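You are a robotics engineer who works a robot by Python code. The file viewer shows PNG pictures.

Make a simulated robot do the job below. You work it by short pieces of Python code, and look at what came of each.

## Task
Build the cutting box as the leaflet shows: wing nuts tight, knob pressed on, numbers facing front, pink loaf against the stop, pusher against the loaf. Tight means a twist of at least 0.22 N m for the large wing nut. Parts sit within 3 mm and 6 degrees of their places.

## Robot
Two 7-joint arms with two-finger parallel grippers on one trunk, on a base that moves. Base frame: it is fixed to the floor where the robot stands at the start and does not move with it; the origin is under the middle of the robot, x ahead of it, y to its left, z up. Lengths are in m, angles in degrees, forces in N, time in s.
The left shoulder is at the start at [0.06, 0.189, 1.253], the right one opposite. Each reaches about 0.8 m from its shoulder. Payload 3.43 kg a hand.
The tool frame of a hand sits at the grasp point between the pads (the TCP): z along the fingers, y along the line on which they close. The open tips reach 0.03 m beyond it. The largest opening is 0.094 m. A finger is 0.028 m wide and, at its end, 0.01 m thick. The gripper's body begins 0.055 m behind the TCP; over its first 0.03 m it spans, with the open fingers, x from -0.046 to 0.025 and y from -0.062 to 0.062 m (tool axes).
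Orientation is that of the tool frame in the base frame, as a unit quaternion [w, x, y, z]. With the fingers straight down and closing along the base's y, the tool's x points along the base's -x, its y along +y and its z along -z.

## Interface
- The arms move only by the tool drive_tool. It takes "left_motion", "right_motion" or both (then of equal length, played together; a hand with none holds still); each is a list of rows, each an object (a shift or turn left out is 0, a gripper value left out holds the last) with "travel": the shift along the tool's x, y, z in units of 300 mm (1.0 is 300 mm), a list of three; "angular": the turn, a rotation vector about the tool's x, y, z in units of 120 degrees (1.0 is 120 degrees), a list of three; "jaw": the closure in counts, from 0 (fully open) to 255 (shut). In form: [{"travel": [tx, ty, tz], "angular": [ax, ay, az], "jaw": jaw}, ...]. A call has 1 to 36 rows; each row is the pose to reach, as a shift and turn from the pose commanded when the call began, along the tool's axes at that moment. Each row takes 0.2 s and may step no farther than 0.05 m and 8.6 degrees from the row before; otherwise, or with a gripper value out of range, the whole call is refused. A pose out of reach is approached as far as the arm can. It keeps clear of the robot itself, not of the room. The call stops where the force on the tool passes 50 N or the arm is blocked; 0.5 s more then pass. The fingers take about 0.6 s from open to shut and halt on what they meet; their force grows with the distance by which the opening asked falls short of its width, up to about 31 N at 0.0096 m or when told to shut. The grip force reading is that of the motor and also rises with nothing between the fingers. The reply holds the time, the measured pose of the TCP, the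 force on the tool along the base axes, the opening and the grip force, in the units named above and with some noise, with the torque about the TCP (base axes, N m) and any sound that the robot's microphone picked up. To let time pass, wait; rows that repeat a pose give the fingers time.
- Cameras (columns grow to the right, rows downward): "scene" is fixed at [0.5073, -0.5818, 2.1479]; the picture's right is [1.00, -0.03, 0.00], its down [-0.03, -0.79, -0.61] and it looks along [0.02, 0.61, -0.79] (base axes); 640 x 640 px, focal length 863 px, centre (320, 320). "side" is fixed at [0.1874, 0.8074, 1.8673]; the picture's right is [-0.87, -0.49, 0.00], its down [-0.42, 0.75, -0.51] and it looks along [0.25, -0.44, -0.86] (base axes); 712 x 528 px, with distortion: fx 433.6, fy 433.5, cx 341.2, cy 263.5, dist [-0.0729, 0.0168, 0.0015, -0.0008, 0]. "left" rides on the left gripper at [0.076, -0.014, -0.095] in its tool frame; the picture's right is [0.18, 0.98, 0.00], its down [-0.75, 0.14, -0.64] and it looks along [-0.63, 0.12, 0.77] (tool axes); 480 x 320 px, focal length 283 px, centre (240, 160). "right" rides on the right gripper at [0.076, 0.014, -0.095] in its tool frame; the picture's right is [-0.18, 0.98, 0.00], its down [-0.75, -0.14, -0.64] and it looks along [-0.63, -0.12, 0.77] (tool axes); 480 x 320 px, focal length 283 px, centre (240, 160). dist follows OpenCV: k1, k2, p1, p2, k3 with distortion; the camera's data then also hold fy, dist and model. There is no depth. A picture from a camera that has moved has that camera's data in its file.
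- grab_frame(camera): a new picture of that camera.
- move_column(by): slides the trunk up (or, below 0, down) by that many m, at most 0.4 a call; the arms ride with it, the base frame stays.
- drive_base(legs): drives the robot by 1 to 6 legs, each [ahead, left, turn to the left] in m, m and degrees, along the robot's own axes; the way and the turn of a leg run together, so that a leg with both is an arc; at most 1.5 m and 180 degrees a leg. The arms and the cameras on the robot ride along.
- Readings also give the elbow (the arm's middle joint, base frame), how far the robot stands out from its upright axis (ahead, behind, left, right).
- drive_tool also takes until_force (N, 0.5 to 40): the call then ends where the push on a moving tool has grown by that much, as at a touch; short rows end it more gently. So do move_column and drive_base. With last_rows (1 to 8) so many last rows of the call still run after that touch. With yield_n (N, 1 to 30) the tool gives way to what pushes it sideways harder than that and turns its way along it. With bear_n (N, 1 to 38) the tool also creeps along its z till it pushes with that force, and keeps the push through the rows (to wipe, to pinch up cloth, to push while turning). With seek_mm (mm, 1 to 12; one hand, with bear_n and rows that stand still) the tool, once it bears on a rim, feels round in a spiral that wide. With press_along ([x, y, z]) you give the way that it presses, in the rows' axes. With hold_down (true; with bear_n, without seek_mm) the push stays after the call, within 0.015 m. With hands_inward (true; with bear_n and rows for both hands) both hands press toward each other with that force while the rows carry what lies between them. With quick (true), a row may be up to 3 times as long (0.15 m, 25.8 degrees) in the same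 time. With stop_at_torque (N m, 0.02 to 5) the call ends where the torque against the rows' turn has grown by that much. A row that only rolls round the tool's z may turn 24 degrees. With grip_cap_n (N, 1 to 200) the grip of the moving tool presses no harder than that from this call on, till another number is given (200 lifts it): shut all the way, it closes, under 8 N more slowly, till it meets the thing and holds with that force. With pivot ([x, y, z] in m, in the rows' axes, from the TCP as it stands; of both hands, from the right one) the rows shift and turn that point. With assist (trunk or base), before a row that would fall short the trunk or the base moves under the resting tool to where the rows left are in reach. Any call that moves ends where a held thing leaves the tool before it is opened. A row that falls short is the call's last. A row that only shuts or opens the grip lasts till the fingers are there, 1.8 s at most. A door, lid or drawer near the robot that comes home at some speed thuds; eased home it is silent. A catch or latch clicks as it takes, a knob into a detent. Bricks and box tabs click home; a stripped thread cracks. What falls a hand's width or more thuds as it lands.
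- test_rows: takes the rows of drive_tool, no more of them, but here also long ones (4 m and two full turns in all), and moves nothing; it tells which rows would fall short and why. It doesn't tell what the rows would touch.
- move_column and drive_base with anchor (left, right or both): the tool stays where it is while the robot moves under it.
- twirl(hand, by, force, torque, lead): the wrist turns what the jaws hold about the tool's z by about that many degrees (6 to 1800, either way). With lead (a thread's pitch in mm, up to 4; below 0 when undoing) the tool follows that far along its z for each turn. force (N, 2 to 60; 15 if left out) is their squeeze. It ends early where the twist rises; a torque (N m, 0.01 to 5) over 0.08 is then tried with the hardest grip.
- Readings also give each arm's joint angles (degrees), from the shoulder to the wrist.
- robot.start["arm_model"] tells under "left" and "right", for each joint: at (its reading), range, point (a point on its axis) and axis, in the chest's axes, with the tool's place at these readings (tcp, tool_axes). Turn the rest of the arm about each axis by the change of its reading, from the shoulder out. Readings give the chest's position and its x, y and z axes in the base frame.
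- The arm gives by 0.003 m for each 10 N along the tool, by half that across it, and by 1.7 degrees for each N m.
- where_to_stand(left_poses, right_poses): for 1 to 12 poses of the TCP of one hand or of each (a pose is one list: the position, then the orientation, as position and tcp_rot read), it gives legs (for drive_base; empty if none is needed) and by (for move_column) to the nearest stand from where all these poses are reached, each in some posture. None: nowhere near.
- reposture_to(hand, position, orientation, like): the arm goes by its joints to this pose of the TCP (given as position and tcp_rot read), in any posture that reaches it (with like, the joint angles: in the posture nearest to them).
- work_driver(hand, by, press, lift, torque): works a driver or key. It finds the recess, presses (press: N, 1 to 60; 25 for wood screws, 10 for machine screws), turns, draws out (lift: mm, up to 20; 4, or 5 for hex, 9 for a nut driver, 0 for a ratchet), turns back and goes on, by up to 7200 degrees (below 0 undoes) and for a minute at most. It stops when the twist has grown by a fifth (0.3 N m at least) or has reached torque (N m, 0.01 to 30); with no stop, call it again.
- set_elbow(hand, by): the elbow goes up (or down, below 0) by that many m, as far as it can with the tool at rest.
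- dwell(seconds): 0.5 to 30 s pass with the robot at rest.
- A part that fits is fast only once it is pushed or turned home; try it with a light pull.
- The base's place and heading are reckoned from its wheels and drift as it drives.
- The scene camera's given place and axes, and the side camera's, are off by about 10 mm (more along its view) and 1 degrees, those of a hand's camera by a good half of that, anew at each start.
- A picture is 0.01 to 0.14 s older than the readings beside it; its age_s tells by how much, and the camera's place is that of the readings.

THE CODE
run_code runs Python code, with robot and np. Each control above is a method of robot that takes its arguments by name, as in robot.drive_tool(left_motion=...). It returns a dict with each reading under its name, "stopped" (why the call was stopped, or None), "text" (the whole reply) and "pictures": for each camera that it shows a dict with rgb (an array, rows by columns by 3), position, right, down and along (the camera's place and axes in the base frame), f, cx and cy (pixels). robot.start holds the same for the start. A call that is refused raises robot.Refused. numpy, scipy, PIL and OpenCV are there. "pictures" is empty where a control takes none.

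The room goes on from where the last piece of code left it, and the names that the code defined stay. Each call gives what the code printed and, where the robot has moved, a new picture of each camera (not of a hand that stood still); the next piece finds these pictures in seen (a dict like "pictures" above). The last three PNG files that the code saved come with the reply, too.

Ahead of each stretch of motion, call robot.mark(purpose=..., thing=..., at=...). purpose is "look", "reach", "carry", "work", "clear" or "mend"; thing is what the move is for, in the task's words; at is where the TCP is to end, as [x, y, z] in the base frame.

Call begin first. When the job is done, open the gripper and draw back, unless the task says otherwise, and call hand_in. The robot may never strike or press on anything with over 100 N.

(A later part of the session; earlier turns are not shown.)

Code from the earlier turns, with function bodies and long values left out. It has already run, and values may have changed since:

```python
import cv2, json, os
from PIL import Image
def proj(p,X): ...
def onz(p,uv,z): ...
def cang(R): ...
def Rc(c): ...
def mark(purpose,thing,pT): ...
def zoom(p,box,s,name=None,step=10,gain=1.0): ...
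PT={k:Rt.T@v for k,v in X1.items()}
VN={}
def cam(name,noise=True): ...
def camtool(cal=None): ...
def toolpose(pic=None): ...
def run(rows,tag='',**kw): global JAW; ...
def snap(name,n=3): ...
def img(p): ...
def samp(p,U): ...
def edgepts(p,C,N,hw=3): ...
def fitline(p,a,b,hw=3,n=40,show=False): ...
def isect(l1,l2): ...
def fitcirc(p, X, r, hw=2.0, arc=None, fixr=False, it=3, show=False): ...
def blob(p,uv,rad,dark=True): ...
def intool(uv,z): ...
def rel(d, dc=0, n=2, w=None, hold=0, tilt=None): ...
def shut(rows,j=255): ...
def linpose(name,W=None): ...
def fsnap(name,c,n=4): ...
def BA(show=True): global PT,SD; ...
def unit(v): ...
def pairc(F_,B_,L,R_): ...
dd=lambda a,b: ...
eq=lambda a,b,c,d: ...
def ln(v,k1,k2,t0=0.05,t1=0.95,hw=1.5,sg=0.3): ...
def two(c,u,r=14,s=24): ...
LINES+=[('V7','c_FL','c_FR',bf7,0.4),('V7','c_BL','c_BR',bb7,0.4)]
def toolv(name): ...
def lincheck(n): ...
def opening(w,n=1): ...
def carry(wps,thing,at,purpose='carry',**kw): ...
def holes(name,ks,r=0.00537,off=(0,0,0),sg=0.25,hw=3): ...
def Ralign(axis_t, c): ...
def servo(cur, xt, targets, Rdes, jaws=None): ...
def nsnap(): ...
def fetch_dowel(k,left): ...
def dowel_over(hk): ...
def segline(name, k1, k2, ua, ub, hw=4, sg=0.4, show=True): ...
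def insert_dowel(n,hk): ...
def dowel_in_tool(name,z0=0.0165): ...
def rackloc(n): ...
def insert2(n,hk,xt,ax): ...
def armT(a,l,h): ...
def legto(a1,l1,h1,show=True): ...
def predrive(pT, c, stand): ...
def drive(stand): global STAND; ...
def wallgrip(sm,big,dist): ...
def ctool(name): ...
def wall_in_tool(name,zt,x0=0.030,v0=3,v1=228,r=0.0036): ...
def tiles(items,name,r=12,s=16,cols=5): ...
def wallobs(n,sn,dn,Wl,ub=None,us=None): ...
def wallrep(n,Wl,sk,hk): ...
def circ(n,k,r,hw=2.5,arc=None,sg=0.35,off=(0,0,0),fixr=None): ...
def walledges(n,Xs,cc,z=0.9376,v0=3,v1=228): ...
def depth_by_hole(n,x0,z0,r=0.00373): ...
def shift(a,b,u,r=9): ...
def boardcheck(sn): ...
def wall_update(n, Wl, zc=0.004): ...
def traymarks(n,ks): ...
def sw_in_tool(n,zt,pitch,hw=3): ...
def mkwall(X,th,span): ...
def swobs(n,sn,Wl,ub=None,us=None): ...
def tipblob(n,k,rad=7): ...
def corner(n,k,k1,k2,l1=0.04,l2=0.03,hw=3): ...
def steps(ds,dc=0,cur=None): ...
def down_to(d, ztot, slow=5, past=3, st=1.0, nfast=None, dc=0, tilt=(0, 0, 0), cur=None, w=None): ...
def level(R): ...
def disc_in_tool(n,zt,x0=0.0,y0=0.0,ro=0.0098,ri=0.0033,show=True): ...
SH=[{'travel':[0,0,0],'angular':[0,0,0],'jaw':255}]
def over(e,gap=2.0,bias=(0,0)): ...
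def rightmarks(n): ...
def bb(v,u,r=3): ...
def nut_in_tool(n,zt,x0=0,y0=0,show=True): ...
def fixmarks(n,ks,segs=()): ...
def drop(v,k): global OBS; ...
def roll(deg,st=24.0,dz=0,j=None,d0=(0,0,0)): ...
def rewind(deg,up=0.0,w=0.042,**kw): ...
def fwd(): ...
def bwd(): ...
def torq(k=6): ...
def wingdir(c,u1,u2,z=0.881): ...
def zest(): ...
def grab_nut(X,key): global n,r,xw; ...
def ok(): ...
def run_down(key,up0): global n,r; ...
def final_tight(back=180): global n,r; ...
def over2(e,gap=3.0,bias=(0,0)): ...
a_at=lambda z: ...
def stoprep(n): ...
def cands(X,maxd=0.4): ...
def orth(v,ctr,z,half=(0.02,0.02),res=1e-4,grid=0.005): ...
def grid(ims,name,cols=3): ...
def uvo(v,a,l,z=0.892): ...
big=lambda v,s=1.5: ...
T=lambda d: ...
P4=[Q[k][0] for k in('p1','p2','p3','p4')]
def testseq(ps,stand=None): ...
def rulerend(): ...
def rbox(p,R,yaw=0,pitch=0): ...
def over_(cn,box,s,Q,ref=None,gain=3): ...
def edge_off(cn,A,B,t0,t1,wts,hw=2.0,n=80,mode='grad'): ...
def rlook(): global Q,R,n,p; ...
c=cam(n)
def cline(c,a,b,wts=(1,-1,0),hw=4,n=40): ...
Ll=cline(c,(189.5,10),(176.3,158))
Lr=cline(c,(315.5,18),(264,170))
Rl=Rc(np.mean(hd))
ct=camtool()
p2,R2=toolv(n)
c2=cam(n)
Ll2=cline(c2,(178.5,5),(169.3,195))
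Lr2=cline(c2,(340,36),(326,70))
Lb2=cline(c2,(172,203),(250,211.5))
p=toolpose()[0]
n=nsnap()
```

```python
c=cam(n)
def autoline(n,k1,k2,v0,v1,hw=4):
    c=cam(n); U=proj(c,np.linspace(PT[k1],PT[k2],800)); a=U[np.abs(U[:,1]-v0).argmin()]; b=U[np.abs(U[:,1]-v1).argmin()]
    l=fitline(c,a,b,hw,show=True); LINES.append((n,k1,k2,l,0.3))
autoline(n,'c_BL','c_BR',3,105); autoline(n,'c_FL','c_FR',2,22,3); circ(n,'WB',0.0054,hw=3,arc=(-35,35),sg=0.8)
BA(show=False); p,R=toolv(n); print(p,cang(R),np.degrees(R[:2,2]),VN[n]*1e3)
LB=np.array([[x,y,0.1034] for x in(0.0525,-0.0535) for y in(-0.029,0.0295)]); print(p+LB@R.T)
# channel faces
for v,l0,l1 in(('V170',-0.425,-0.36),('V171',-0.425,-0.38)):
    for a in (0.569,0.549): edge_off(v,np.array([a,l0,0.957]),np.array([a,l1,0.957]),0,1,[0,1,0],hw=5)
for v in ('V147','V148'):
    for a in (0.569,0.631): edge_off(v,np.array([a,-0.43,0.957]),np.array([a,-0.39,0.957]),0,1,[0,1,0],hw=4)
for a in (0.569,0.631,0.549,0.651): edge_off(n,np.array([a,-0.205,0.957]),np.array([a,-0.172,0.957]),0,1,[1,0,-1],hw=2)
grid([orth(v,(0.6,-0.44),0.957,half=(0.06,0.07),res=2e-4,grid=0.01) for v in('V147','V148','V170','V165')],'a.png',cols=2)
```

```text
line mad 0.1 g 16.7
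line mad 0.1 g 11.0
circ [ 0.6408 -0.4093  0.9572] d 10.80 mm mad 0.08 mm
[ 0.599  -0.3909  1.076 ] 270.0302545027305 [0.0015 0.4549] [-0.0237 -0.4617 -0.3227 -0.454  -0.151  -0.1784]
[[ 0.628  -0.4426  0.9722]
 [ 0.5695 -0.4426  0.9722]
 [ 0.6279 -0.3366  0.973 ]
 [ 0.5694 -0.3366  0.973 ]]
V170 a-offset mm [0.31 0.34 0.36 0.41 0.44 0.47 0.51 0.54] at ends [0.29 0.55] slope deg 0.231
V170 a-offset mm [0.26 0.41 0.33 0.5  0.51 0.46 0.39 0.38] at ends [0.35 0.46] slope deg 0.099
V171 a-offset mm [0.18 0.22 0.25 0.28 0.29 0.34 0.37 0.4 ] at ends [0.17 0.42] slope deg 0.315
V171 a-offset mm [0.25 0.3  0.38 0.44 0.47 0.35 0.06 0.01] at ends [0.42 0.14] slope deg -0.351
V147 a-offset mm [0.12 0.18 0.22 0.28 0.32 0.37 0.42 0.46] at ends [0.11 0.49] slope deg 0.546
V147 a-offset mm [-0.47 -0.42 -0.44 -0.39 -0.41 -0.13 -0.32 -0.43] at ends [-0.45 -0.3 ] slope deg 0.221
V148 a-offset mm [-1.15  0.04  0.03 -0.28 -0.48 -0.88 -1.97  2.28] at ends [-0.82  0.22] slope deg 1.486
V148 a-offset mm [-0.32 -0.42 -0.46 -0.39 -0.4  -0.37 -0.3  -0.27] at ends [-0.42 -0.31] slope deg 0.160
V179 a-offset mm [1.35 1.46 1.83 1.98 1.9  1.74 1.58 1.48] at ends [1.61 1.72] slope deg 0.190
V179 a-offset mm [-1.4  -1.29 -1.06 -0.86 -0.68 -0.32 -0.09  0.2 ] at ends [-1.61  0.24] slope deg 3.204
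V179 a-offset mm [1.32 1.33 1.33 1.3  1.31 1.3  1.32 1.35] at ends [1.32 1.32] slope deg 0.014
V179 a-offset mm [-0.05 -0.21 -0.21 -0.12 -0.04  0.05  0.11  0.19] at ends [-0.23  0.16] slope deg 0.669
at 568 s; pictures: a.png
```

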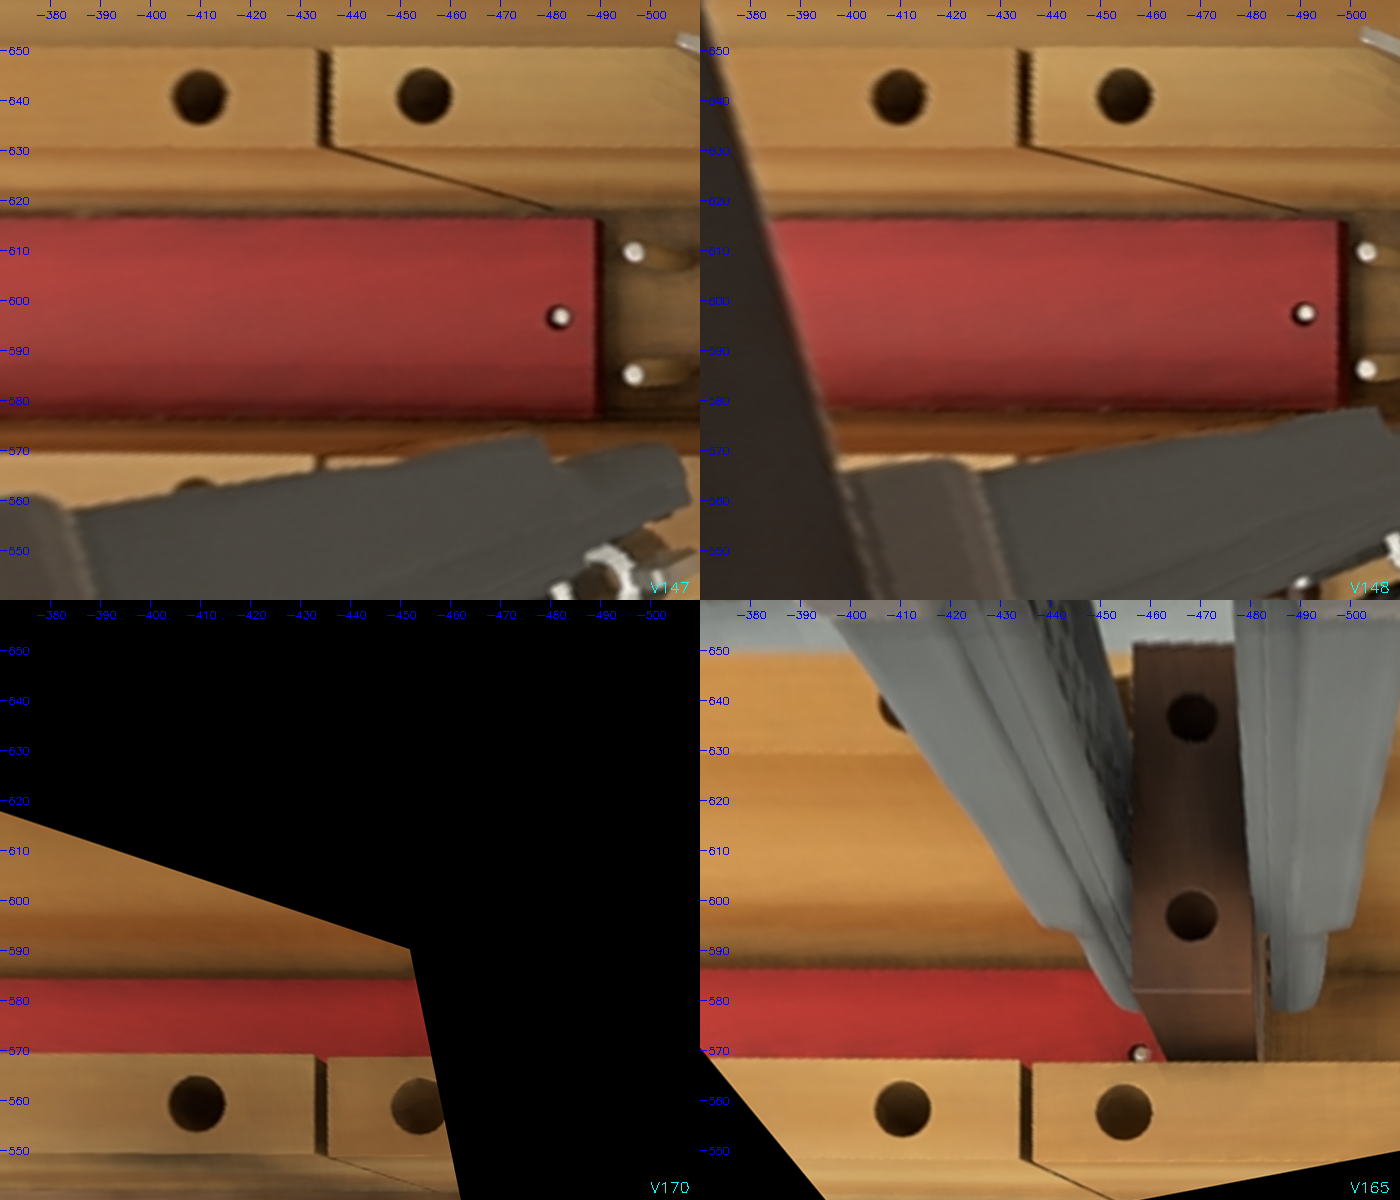

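```python
LXT=np.array([0,0.0003,0.1034]); cur=toolv(n); p,R=cur; X0=p+R@LXT; X1=np.array([0.6000,-0.3925,0.9610])
tg=[(X0+(X1-X0)*np.array([a,a,b]),1) for a,b in[(0.33,0.16),(0.77,0.42),(1,0.73),(1,1)]]
mark('carry','pink loaf',(0.600,-0.408,0.9905))
run(servo(cur,LXT,tg,Rc(270.03)),'lower')
def llook():
    global n,p,R
    n=nsnap(); autoline(n,'c_BL','c_BR',3,100); BA(show=False); p,R=toolv(n); print(n,p,cang(R),np.degrees(R[:2,2]),VN[n]*1e3); print(p+LB@R.T)
    Image.fromarray(big(n,2.5)).save('a.png')
llook()
```

```text
lower | t 569.6 stop: None | T [ 0.6009 -0.3927  1.0649] c 270.00 tilt [ 0.06 -0.1 ] F [-0.6 -0.6 -5.1] M [0.   0.   0.04] w 0.0577 g 31.0 j7 144.9
    cam-derived [ 0.6    -0.3942  1.0634] c 270.00 tilt [ 0.04 -0.05] rows 4
line mad 0.11 g 16.2
V180 [ 0.6006 -0.3942  1.0636] 269.99646089841406 [ 0.0757 -0.0457] [ 0.503  -0.0005  0.1587  0.0504 -0.5636 -0.1616]
[[ 0.6298 -0.4467  0.9603]
 [ 0.5713 -0.4467  0.9602]
 [ 0.6298 -0.3407  0.9602]
 [ 0.5713 -0.3407  0.9601]]
at 570 s; pictures: scene, left, side, a.png
```

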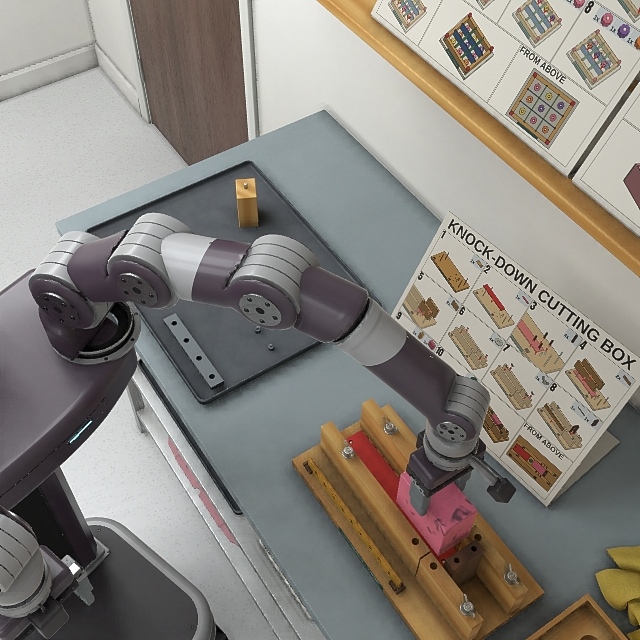

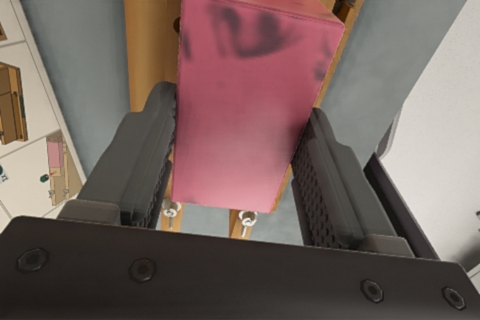

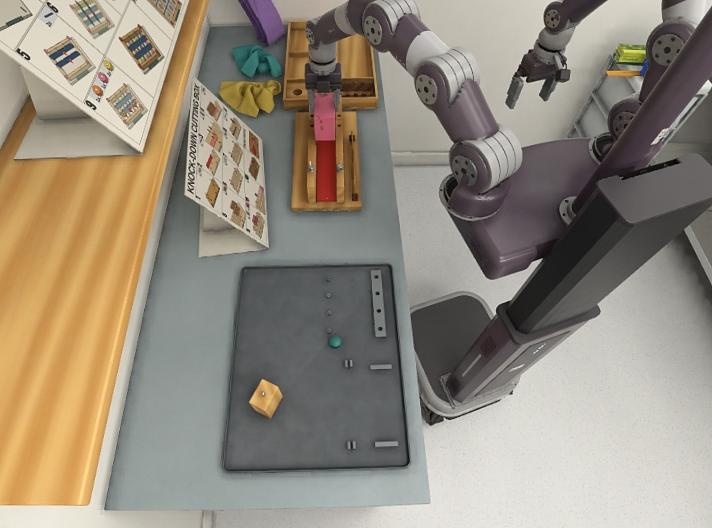

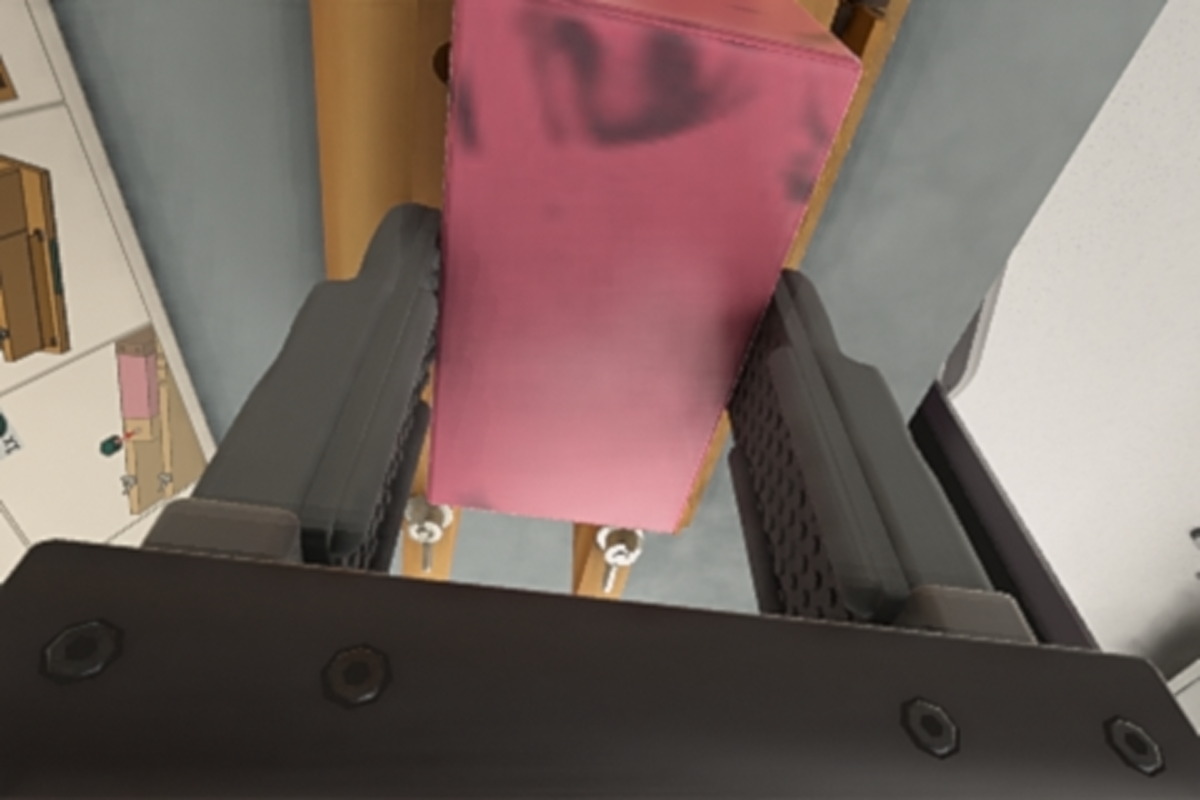

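```python
ds=[(-0.3,0,-2),(-0.4,0,-4.5),(-0.4,0,-8)]+[(-0.4,-8.5*i/13,-8-62.5*i/13) for i in range(1,14)]
run(steps(ds,cur=toolv(n)),'in',until_force=6)
n=nsnap(); p,R=toolv(n); print(p+LB@R.T); Image.fromarray(big(n,2.5)).save('a.png')
```

```text
in | t 573.2 stop: None | T [ 0.6015 -0.4029  0.9949] c 270.00 tilt [ 0.06 -0.1 ] F [-0.3 -0.2 -5.6] M [ 0.02  0.02 -0.03] w 0.0577 g 31.3 j7 145.4
    cam-derived [ 0.6012 -0.4024  0.9929] c 269.92 tilt [ 0.07 -0.11] rows 16
[[ 0.6302 -0.4552  0.8897]
 [ 0.5717 -0.4551  0.8896]
 [ 0.6304 -0.3492  0.8895]
 [ 0.5719 -0.3491  0.8894]]
at 573 s; pictures: scene, left, side, a.png
```

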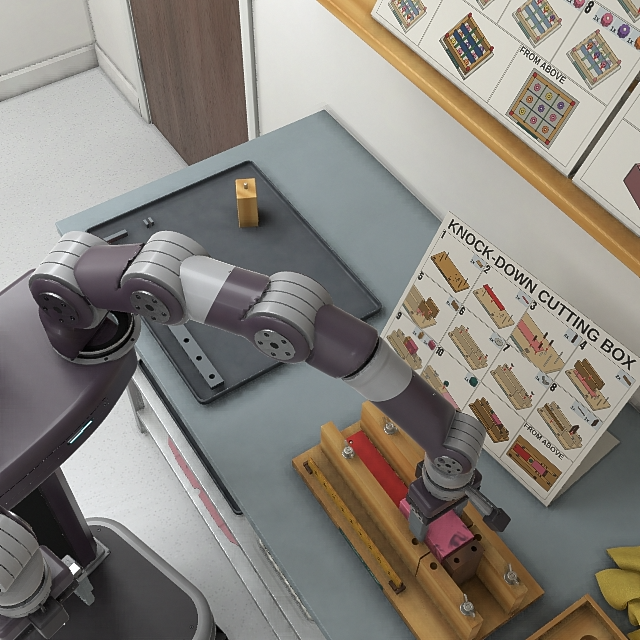

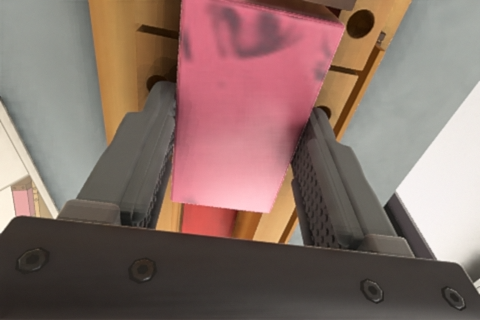

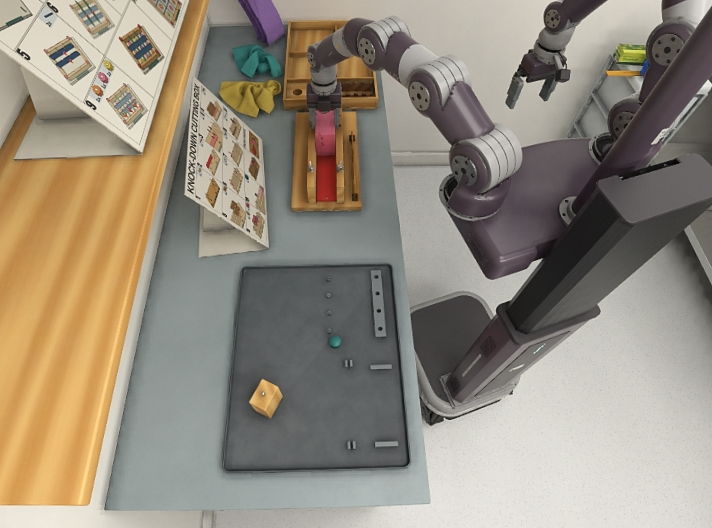

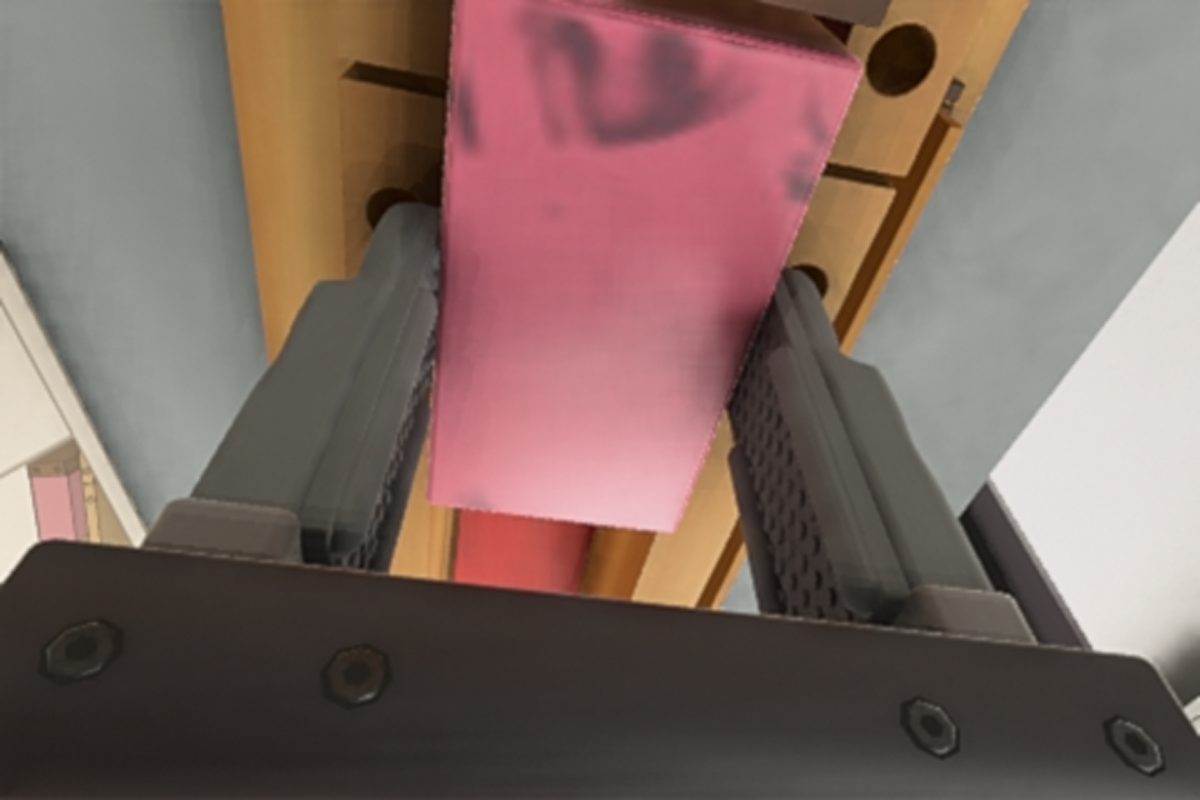

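```python
circ(n,'XF',0.0054,hw=5); autoline(n,'c_BL','c_BR',3,135); autoline(n,'c_FL','c_FR',3,135); BA(show=False); p,R=toolv(n); print(p+LB@R.T)
c=cam(n); print('stop top edge',[onz(c,u,0.977) for u in((310,1.5),(351.5,10.2))])
mark('work','pink loaf',(0.600,-0.408,0.9905))
da=(0.6000-(p+R@LXT)[0])*1e3
run(steps([(da*min(1,i/2),-1.0*i,-min(1.0,0.5*i)) for i in range(1,10)],cur=toolv(n)),'to stop',until_force=3)
n=nsnap(); Image.fromarray(big(n,2.5)).save('a.png'); circ(n,'XF',0.0054,hw=5); autoline(n,'c_BL','c_BR',3,135); autoline(n,'c_FL','c_FR',3,135); BA(show=False); p,R=toolv(n); print(p+LB@R.T)
```

```text
circ [ 0.5593 -0.4535  0.9571] d 11.21 mm mad 0.04 mm
line mad 0.07 g 15.2
line mad 0.23 g 14.3
[[ 0.6298 -0.4554  0.8901]
 [ 0.5713 -0.4553  0.8901]
 [ 0.6299 -0.3494  0.8899]
 [ 0.5714 -0.3493  0.8899]]
stop top edge [array([ 0.5873, -0.4605,  0.977 ]), array([ 0.5725, -0.4607,  0.977 ])]
to stop | t 575.5 stop: stopped in row 9 (left hand): the force on the tool changed by as much as was asked; the commanded pose now lies on the row's line, as far along as the tool got | T [ 0.5996 -0.4059  0.9935] c 270.00 tilt [0.2  0.12] F [-0.2  1.3 -5.1] M [ 0.12 -0.01  0.02] w 0.0577 g 31.5 j7 146.1
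    ["stopped in row 9 (left hand): the force on the tool changed by as much as was asked; the commanded pose now lies on the row's line, as far along as the tool got"]
    cam-derived [ 0.5993 -0.4077  0.9926] c 270.08 tilt [0.21 0.03] rows 9
circ [ 0.5581 -0.4537  0.957 ] d 11.24 mm mad 0.04 mm
line mad 0.09 g 16.4
line mad 0.95 g 29.5
[[ 0.629  -0.4598  0.8892]
 [ 0.5705 -0.46    0.889 ]
 [ 0.6287 -0.3538  0.8894]
 [ 0.5702 -0.354   0.8892]]
at 575 s; pictures: scene, left, side, a.png
```

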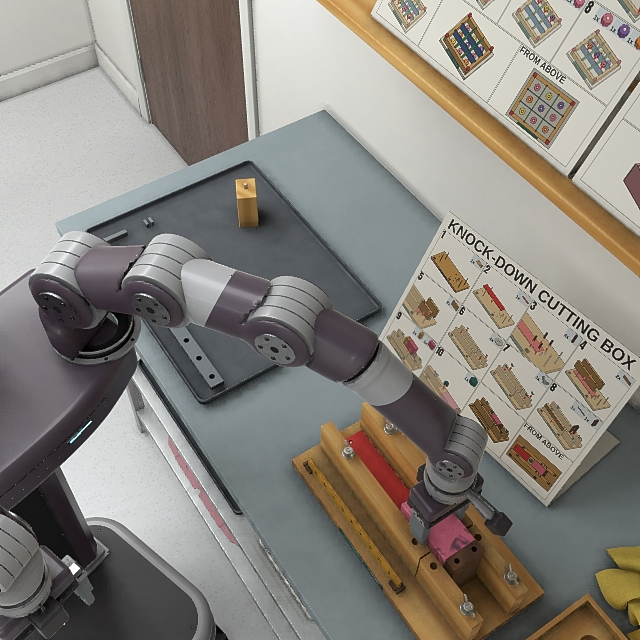

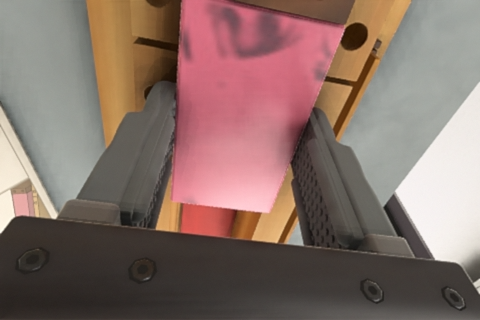

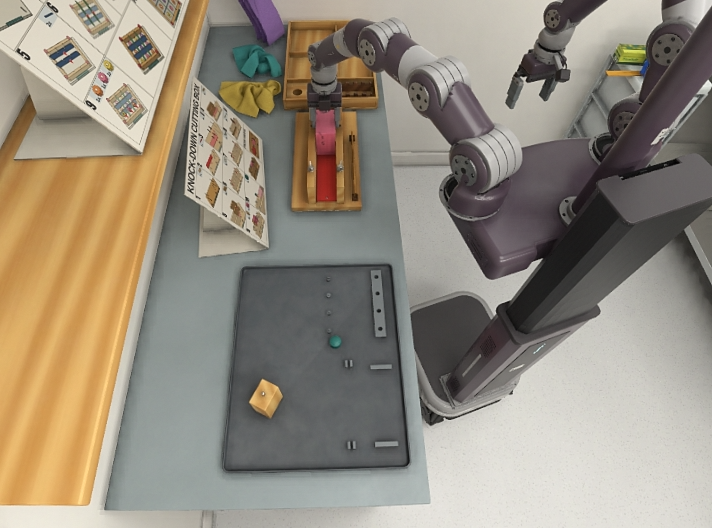

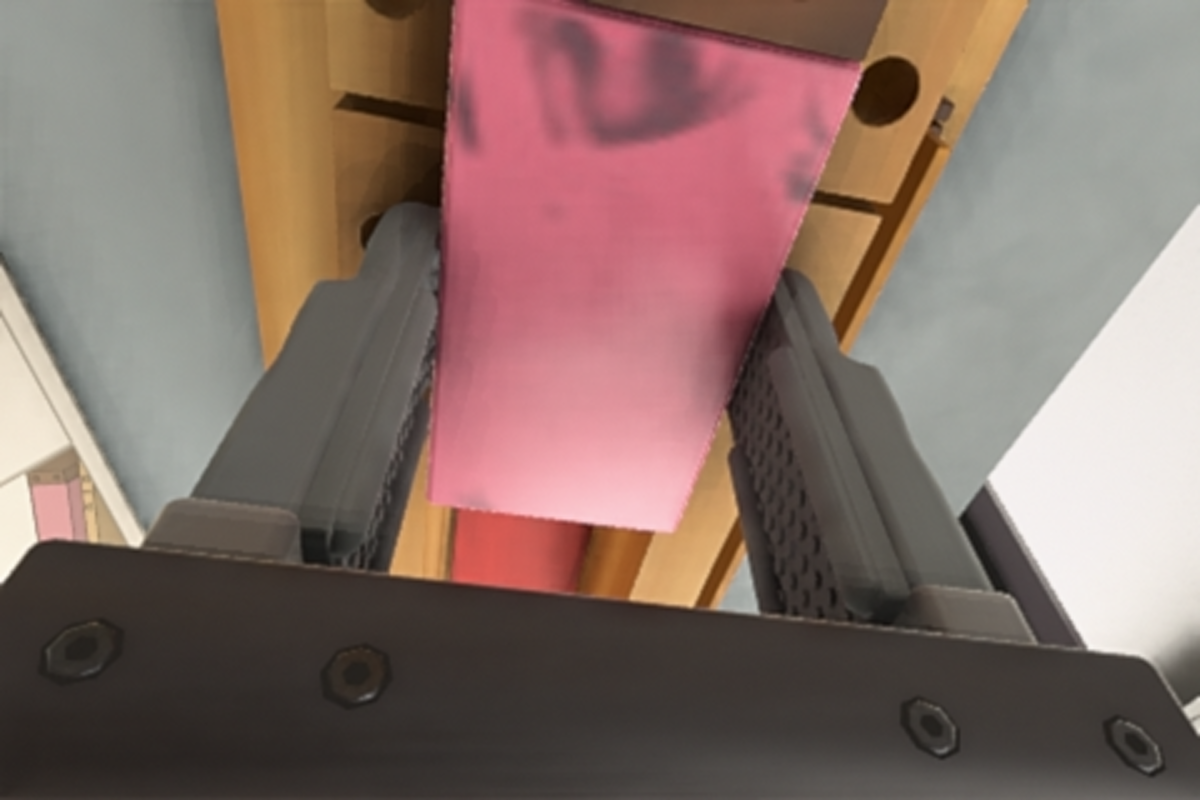

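```python
LINES.pop()
run(steps([(0.1*min(i,3),-0.15*min(i,3),-0.8*i) for i in range(1,9)]),'set',until_force=6)
n=nsnap(); Image.fromarray(big(n,2.5)).save('a.png'); circ(n,'XF',0.0054,hw=5); autoline(n,'c_BL','c_BR',3,135); BA(show=False); p,R=toolv(n); print(p+LB@R.T)
c=cam(n); l=cline(c,(240,1.5),(338,23),wts=(1,-1,0),hw=3); print('stop/loaf border',[onz(c,u,0.977) for u in l])
```

```text
set | t 577.0 stop: stopped in row 5 (left hand): the force on the tool changed by as much as was asked; the commanded pose now lies on the row's line, as far along as the tool got | T [ 0.5999 -0.4059  0.9931] c 270.02 tilt [-0.06  0.1 ] F [-0.2  1.9 -5.5] M [0.13 0.07 0.04] w 0.0577 g 30.7 j7 145.9
    ["stopped in row 5 (left hand): the force on the tool changed by as much as was asked; the commanded pose now lies on the row's line, as far along as the tool got"]
    cam-derived [ 0.6002 -0.4078  0.9915] c 270.08 tilt [-0.02  0.07] rows 8
circ [ 0.5592 -0.4539  0.9571] d 11.18 mm mad 0.04 mm
line mad 0.07 g 14.8
[[ 0.6289 -0.46    0.8884]
 [ 0.5704 -0.4601  0.8884]
 [ 0.6288 -0.354   0.8885]
 [ 0.5703 -0.3541  0.8886]]
mad 0.13 stop/loaf border [array([ 0.6094, -0.4608,  0.977 ]), array([ 0.5751, -0.4609,  0.977 ])]
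at 577 s; pictures: scene, side, a.png
```

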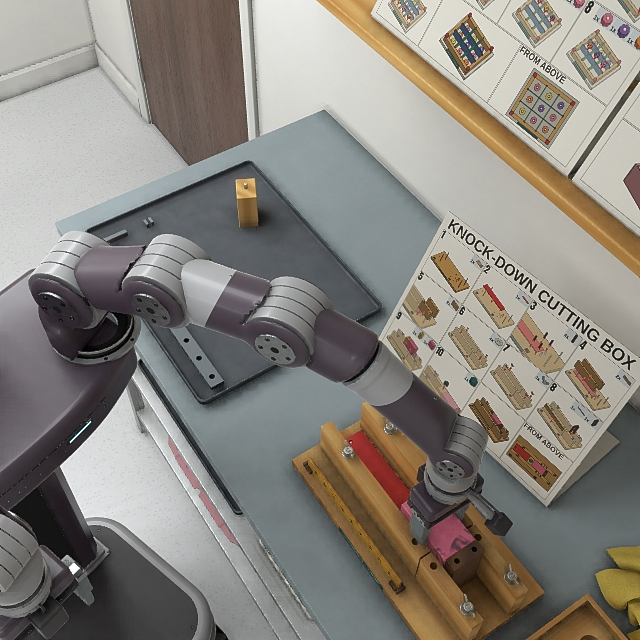

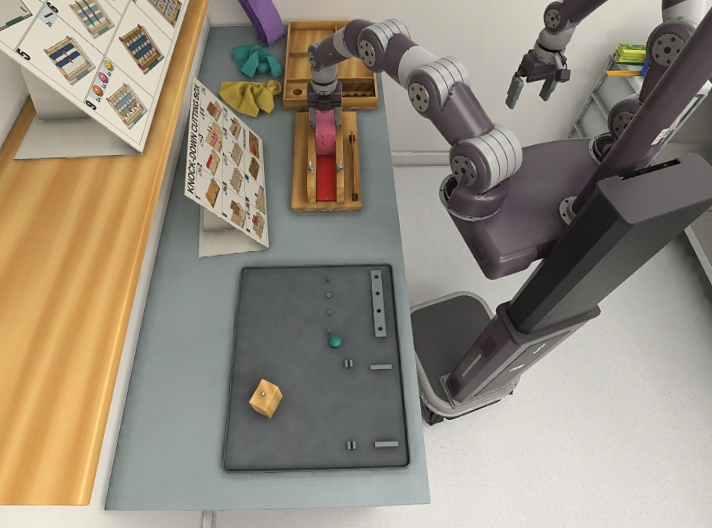

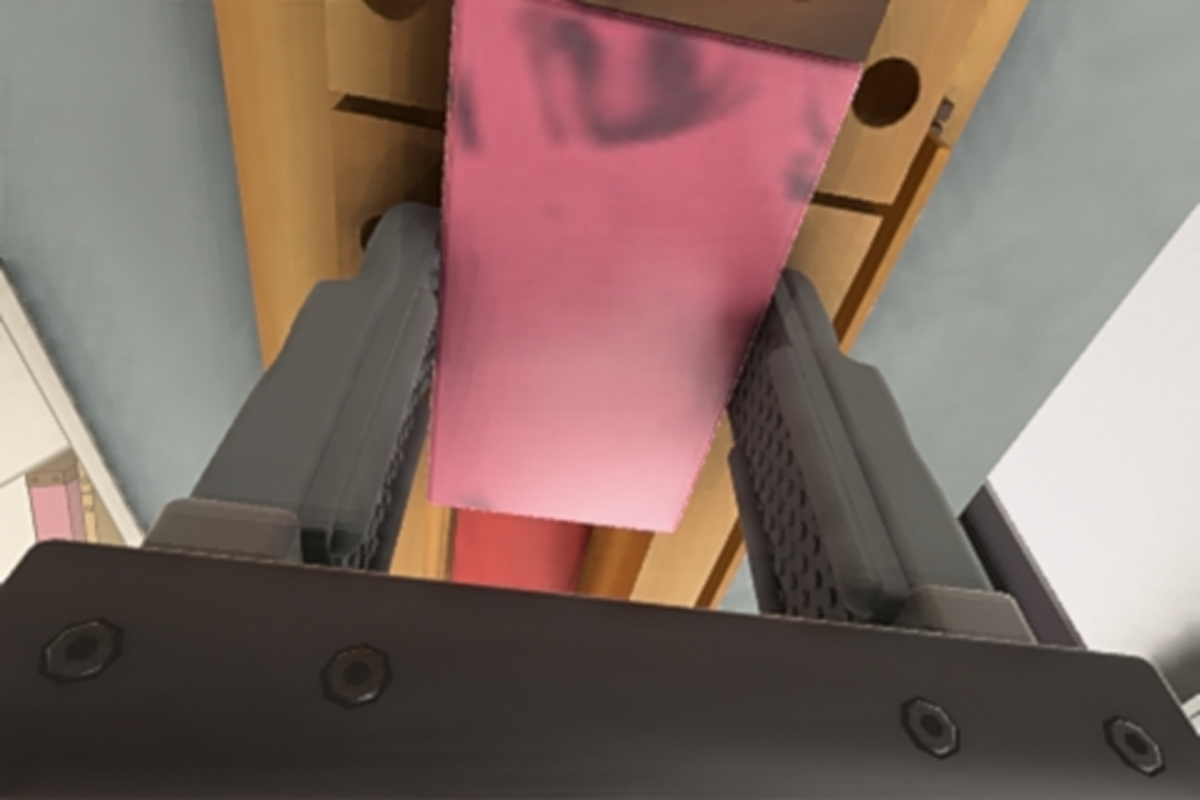

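```python
mark('clear','pink loaf',(0.600,-0.405,1.04))
run(opening(0.070),'open')
n=nsnap(); nrel=n
p=toolpose()[0]
H=(0.7312,0.3795,1.004)
carry([(p[0],p[1]+0.002,1.05,None),(0.60,-0.2,1.06,280),(0.615,0.06,1.055,302),(0.715,0.35,1.025,332),H+(332.5,)],'pusher',(0.7319,0.380,0.967),purpose='reach',w=0.076,rad=0.035,jspan=(0.25,0.8))
n=nsnap(); fsnap('S185','scene',8); fsnap('D185','side',8); print(nrel,n)
im=big(n,2.5)
for X in P4:
    u=proj(cam(n),X)[0]*2.5; cv2.drawMarker(im,(int(u[0]),int(u[1])),(0,0,255),0,9,1)
Image.fromarray(im).save('a.png'); zoom(cam('S185'),(370,460,530,620),6,'b.png'); Image.fromarray(big(nrel,2)).save('c.png')
```

```text
open | t 577.5 stop: None | T [ 0.6002 -0.4086  0.9934] c 270.00 tilt [-0.06  0.1 ] F [-0.1 -0.5  0.2] M [ 0.01 -0.03 -0.01] w 0.0697 g 0.1 j7 146.0
    cam-derived [ 0.5994 -0.4091  0.9915] c 270.06 tilt [-0.12  0.09] rows 1
reach pusher | t 583.3 stop: None | T [0.7355 0.3814 1.0026] c 332.11 tilt [ 0.25 -0.26] F [-0.2 -0.2  0. ] M [-0.03 -0.01 -0.02] w 0.0748 g 0.0 j7 114.0
    cam-derived [0.7337 0.381  1.0041] c 332.06 tilt [ 0.29 -0.18] rows 24
V184 V185
at 583 s; pictures: scene, left, side, a.png, b.png, c.png
```

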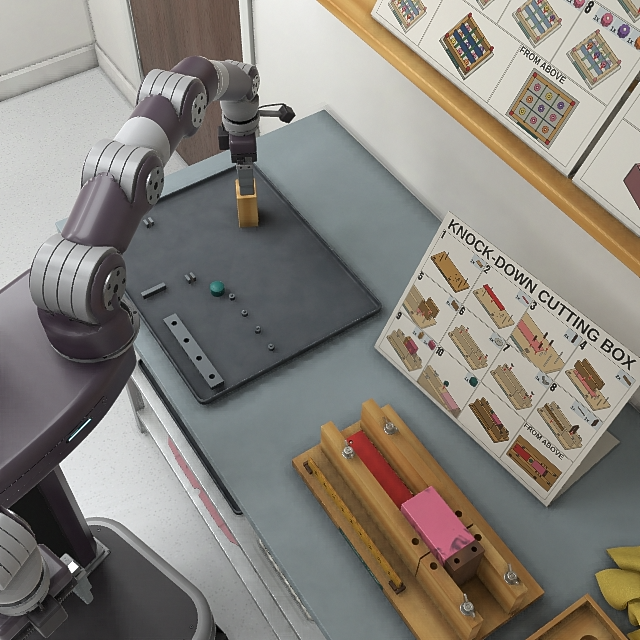

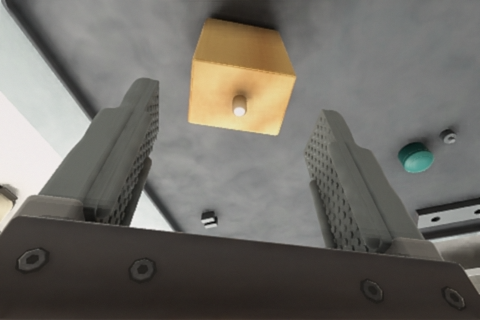

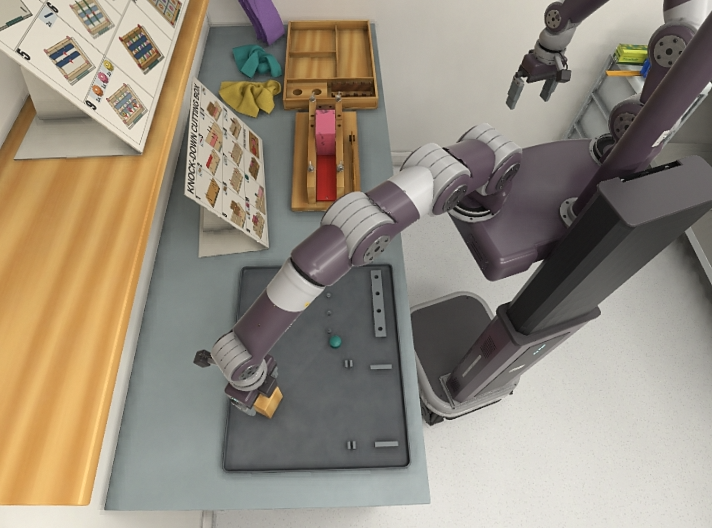

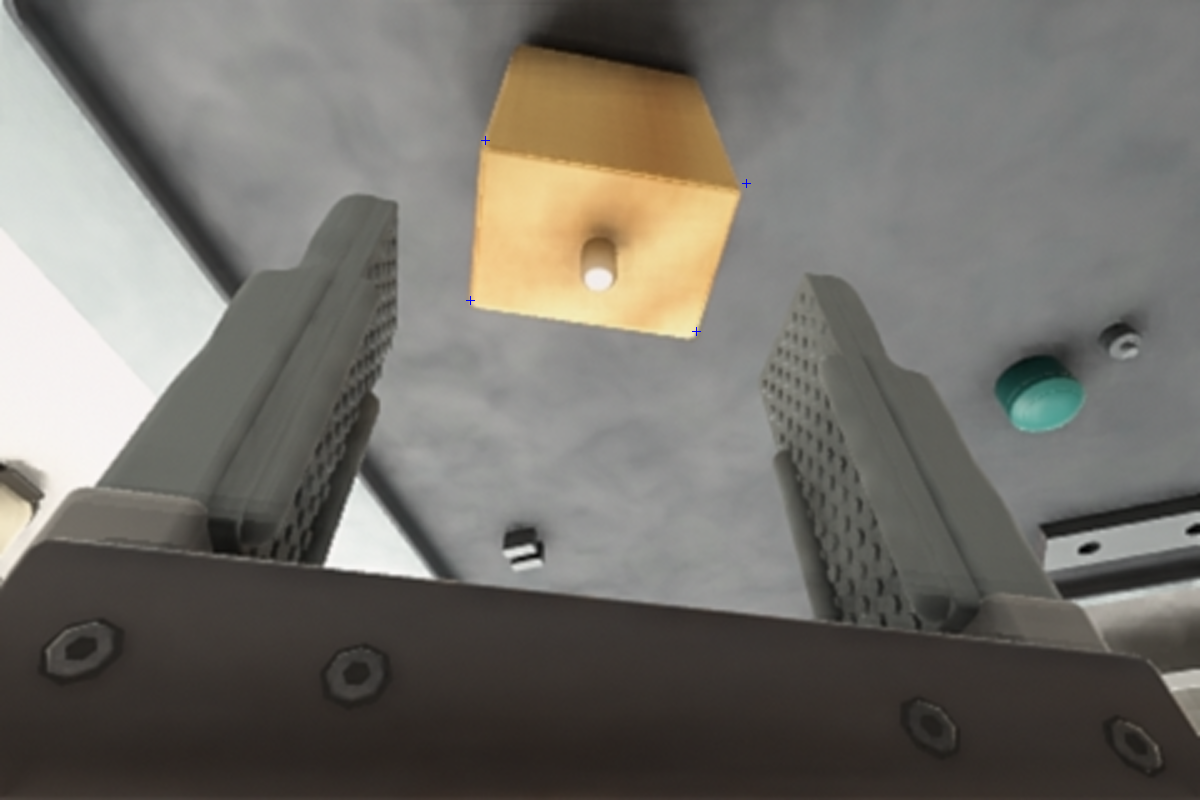

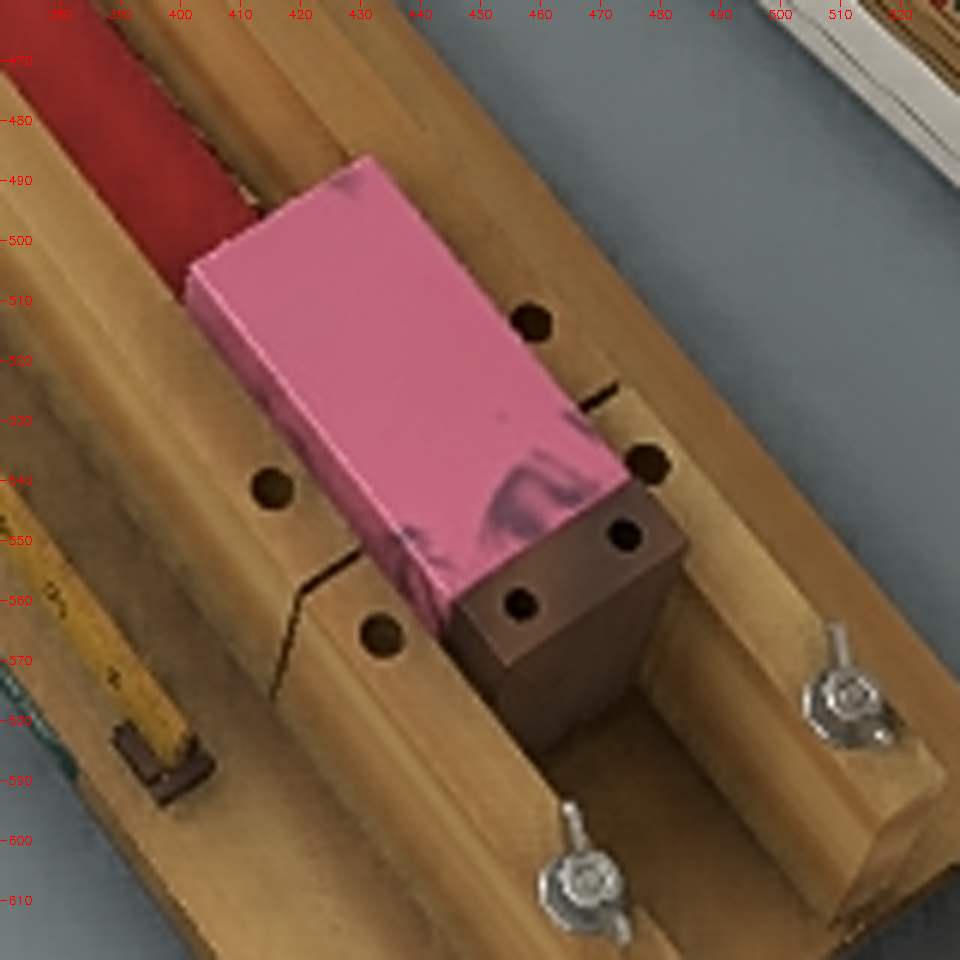

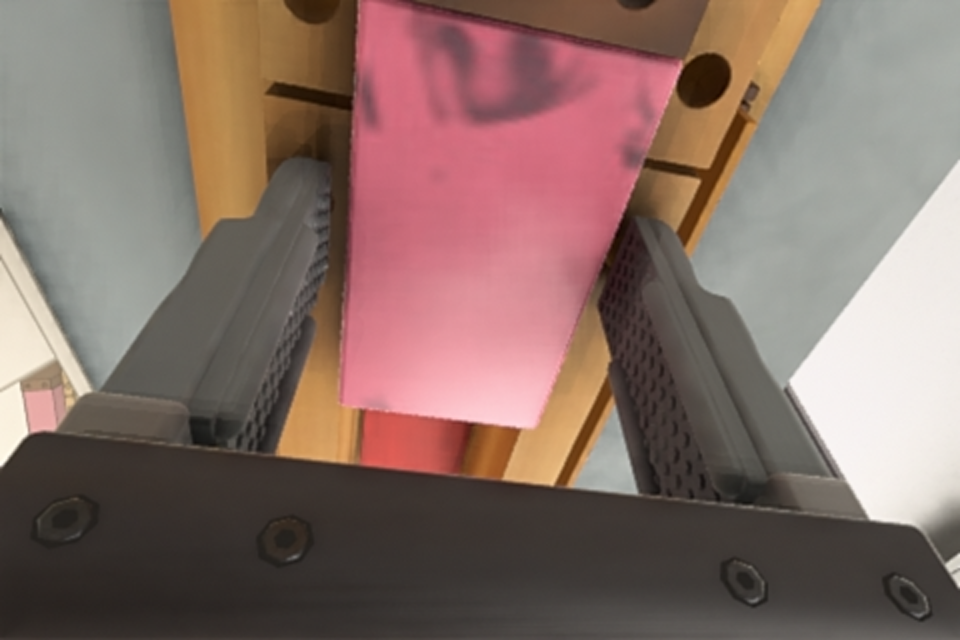

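```python
c=cam(n); w=(1,0,-1)
PL=cline(c,(192,64),(188.5,118),w,3); PR=cline(c,(295,81),(279.5,130),w,3); PB=cline(c,(193,123),(273,135),w,3); PTp=fitline(c,(198,60.5),(290,75),2.5,show=True)
cs=[isect(PL,PTp),isect(PR,PTp),isect(PR,PB),isect(PL,PB)]; print(np.round(cs,1))
Pb=cline(c,(212,18.5),(273,30),w,3); print()
p,R=toolv(n)
for z in(0.9475,0.9485):
    C=[onz(c,u,z) for u in cs]; print(z,[round(np.linalg.norm(C[i]-C[(i+1)%4]),4) for i in range(4)],[round(np.degrees(np.arctan2(*(C[i]-C[(i+1)%4])[1::-1]))%360,2) for i in range(4)],np.mean(C,0))
    ax=(C[0]-C[3]+C[1]-C[2]); ax/=np.linalg.norm(ax); print('   top edge',np.mean([C[0]@ax,C[1]@ax]),'foot edge',np.mean([onz(c,u,0.8633)@ax for u in Pb]))
u=blob(c,(239,111),9,dark=False); print(u,onz(c,u,0.9596)); print(fitcirc(c,(0.5803,0.2393,0.8797),0.0138,hw=3,show=True)[0])
tiles([(n,(239,105))],'a.png',r=18,s=16,cols=1)
```

```text
mad 0.04 mad 0.04 mad 0.14 line mad 0.31 g 25.3
[[192.2  59.1]
 [297.   75.8]
 [278.  135.9]
 [187.5 122.8]]
mad 0.05 
0.9475 [np.float64(0.0562), np.float64(0.0398), np.float64(0.0565), np.float64(0.0391)] [np.float64(63.64), np.float64(333.07), np.float64(242.93), np.float64(152.69)] [0.7302 0.3812 0.9475]
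   top edge 0.4959519260219846 foot edge 0.4965622346148981
0.9485 [np.float64(0.0559), np.float64(0.0396), np.float64(0.0561), np.float64(0.0389)] [np.float64(63.64), np.float64(333.07), np.float64(242.93), np.float64(152.69)] [0.7307 0.3811 0.9485]
   top edge 0.49633268339229464 foot edge 0.49656223461489857
[239.4329 113.9176] [0.7288 0.3816 0.9596]
circ [0.5784 0.2402 0.8797] d 28.07 mm mad 0.28 mm
[419.0725 162.4664]
at 583 s; pictures: a.png
```

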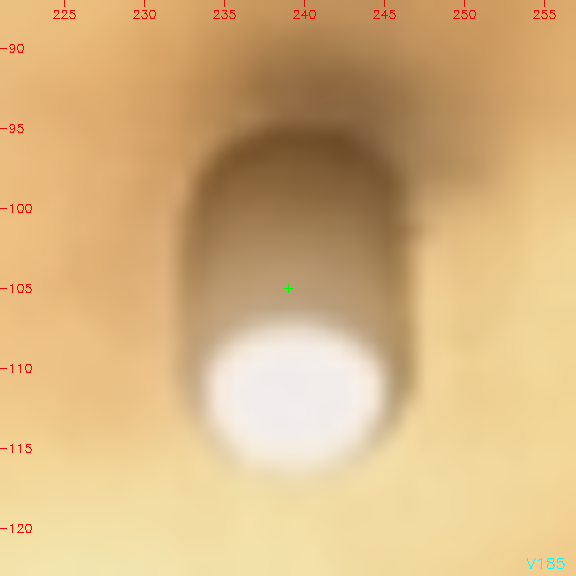

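```python
G=(0.7307,0.3811,0.9675)
carry([(G[0],G[1],0.985,333.05),G+(333.05,)],'pusher',G,purpose='reach',w=0.068,vmax=0.02,rad=0.01)
n=nsnap(); c=cam(n); Image.fromarray(big(n,2.5)).save('a.png'); C=[onz(cam('V185'),u,0.9483) for u in cs]; print(proj(c,C).round(1))
```

```text
reach pusher | t 584.6 stop: None | T [0.732  0.3818 0.9672] c 333.03 tilt [ 0.25 -0.26] F [ 0.3 -1.3 -0.4] M [-0.02  0.01 -0.02] w 0.0675 g 0.1 j7 114.8
    cam-derived [0.7319 0.3789 0.9658] c 333.06 tilt [ 0.22 -0.34] rows 4
[[174.9  89.2]
 [306.1 110.3]
 [280.5 176.7]
 [170.7 161.4]]
at 585 s; pictures: scene, left, side, a.png
```

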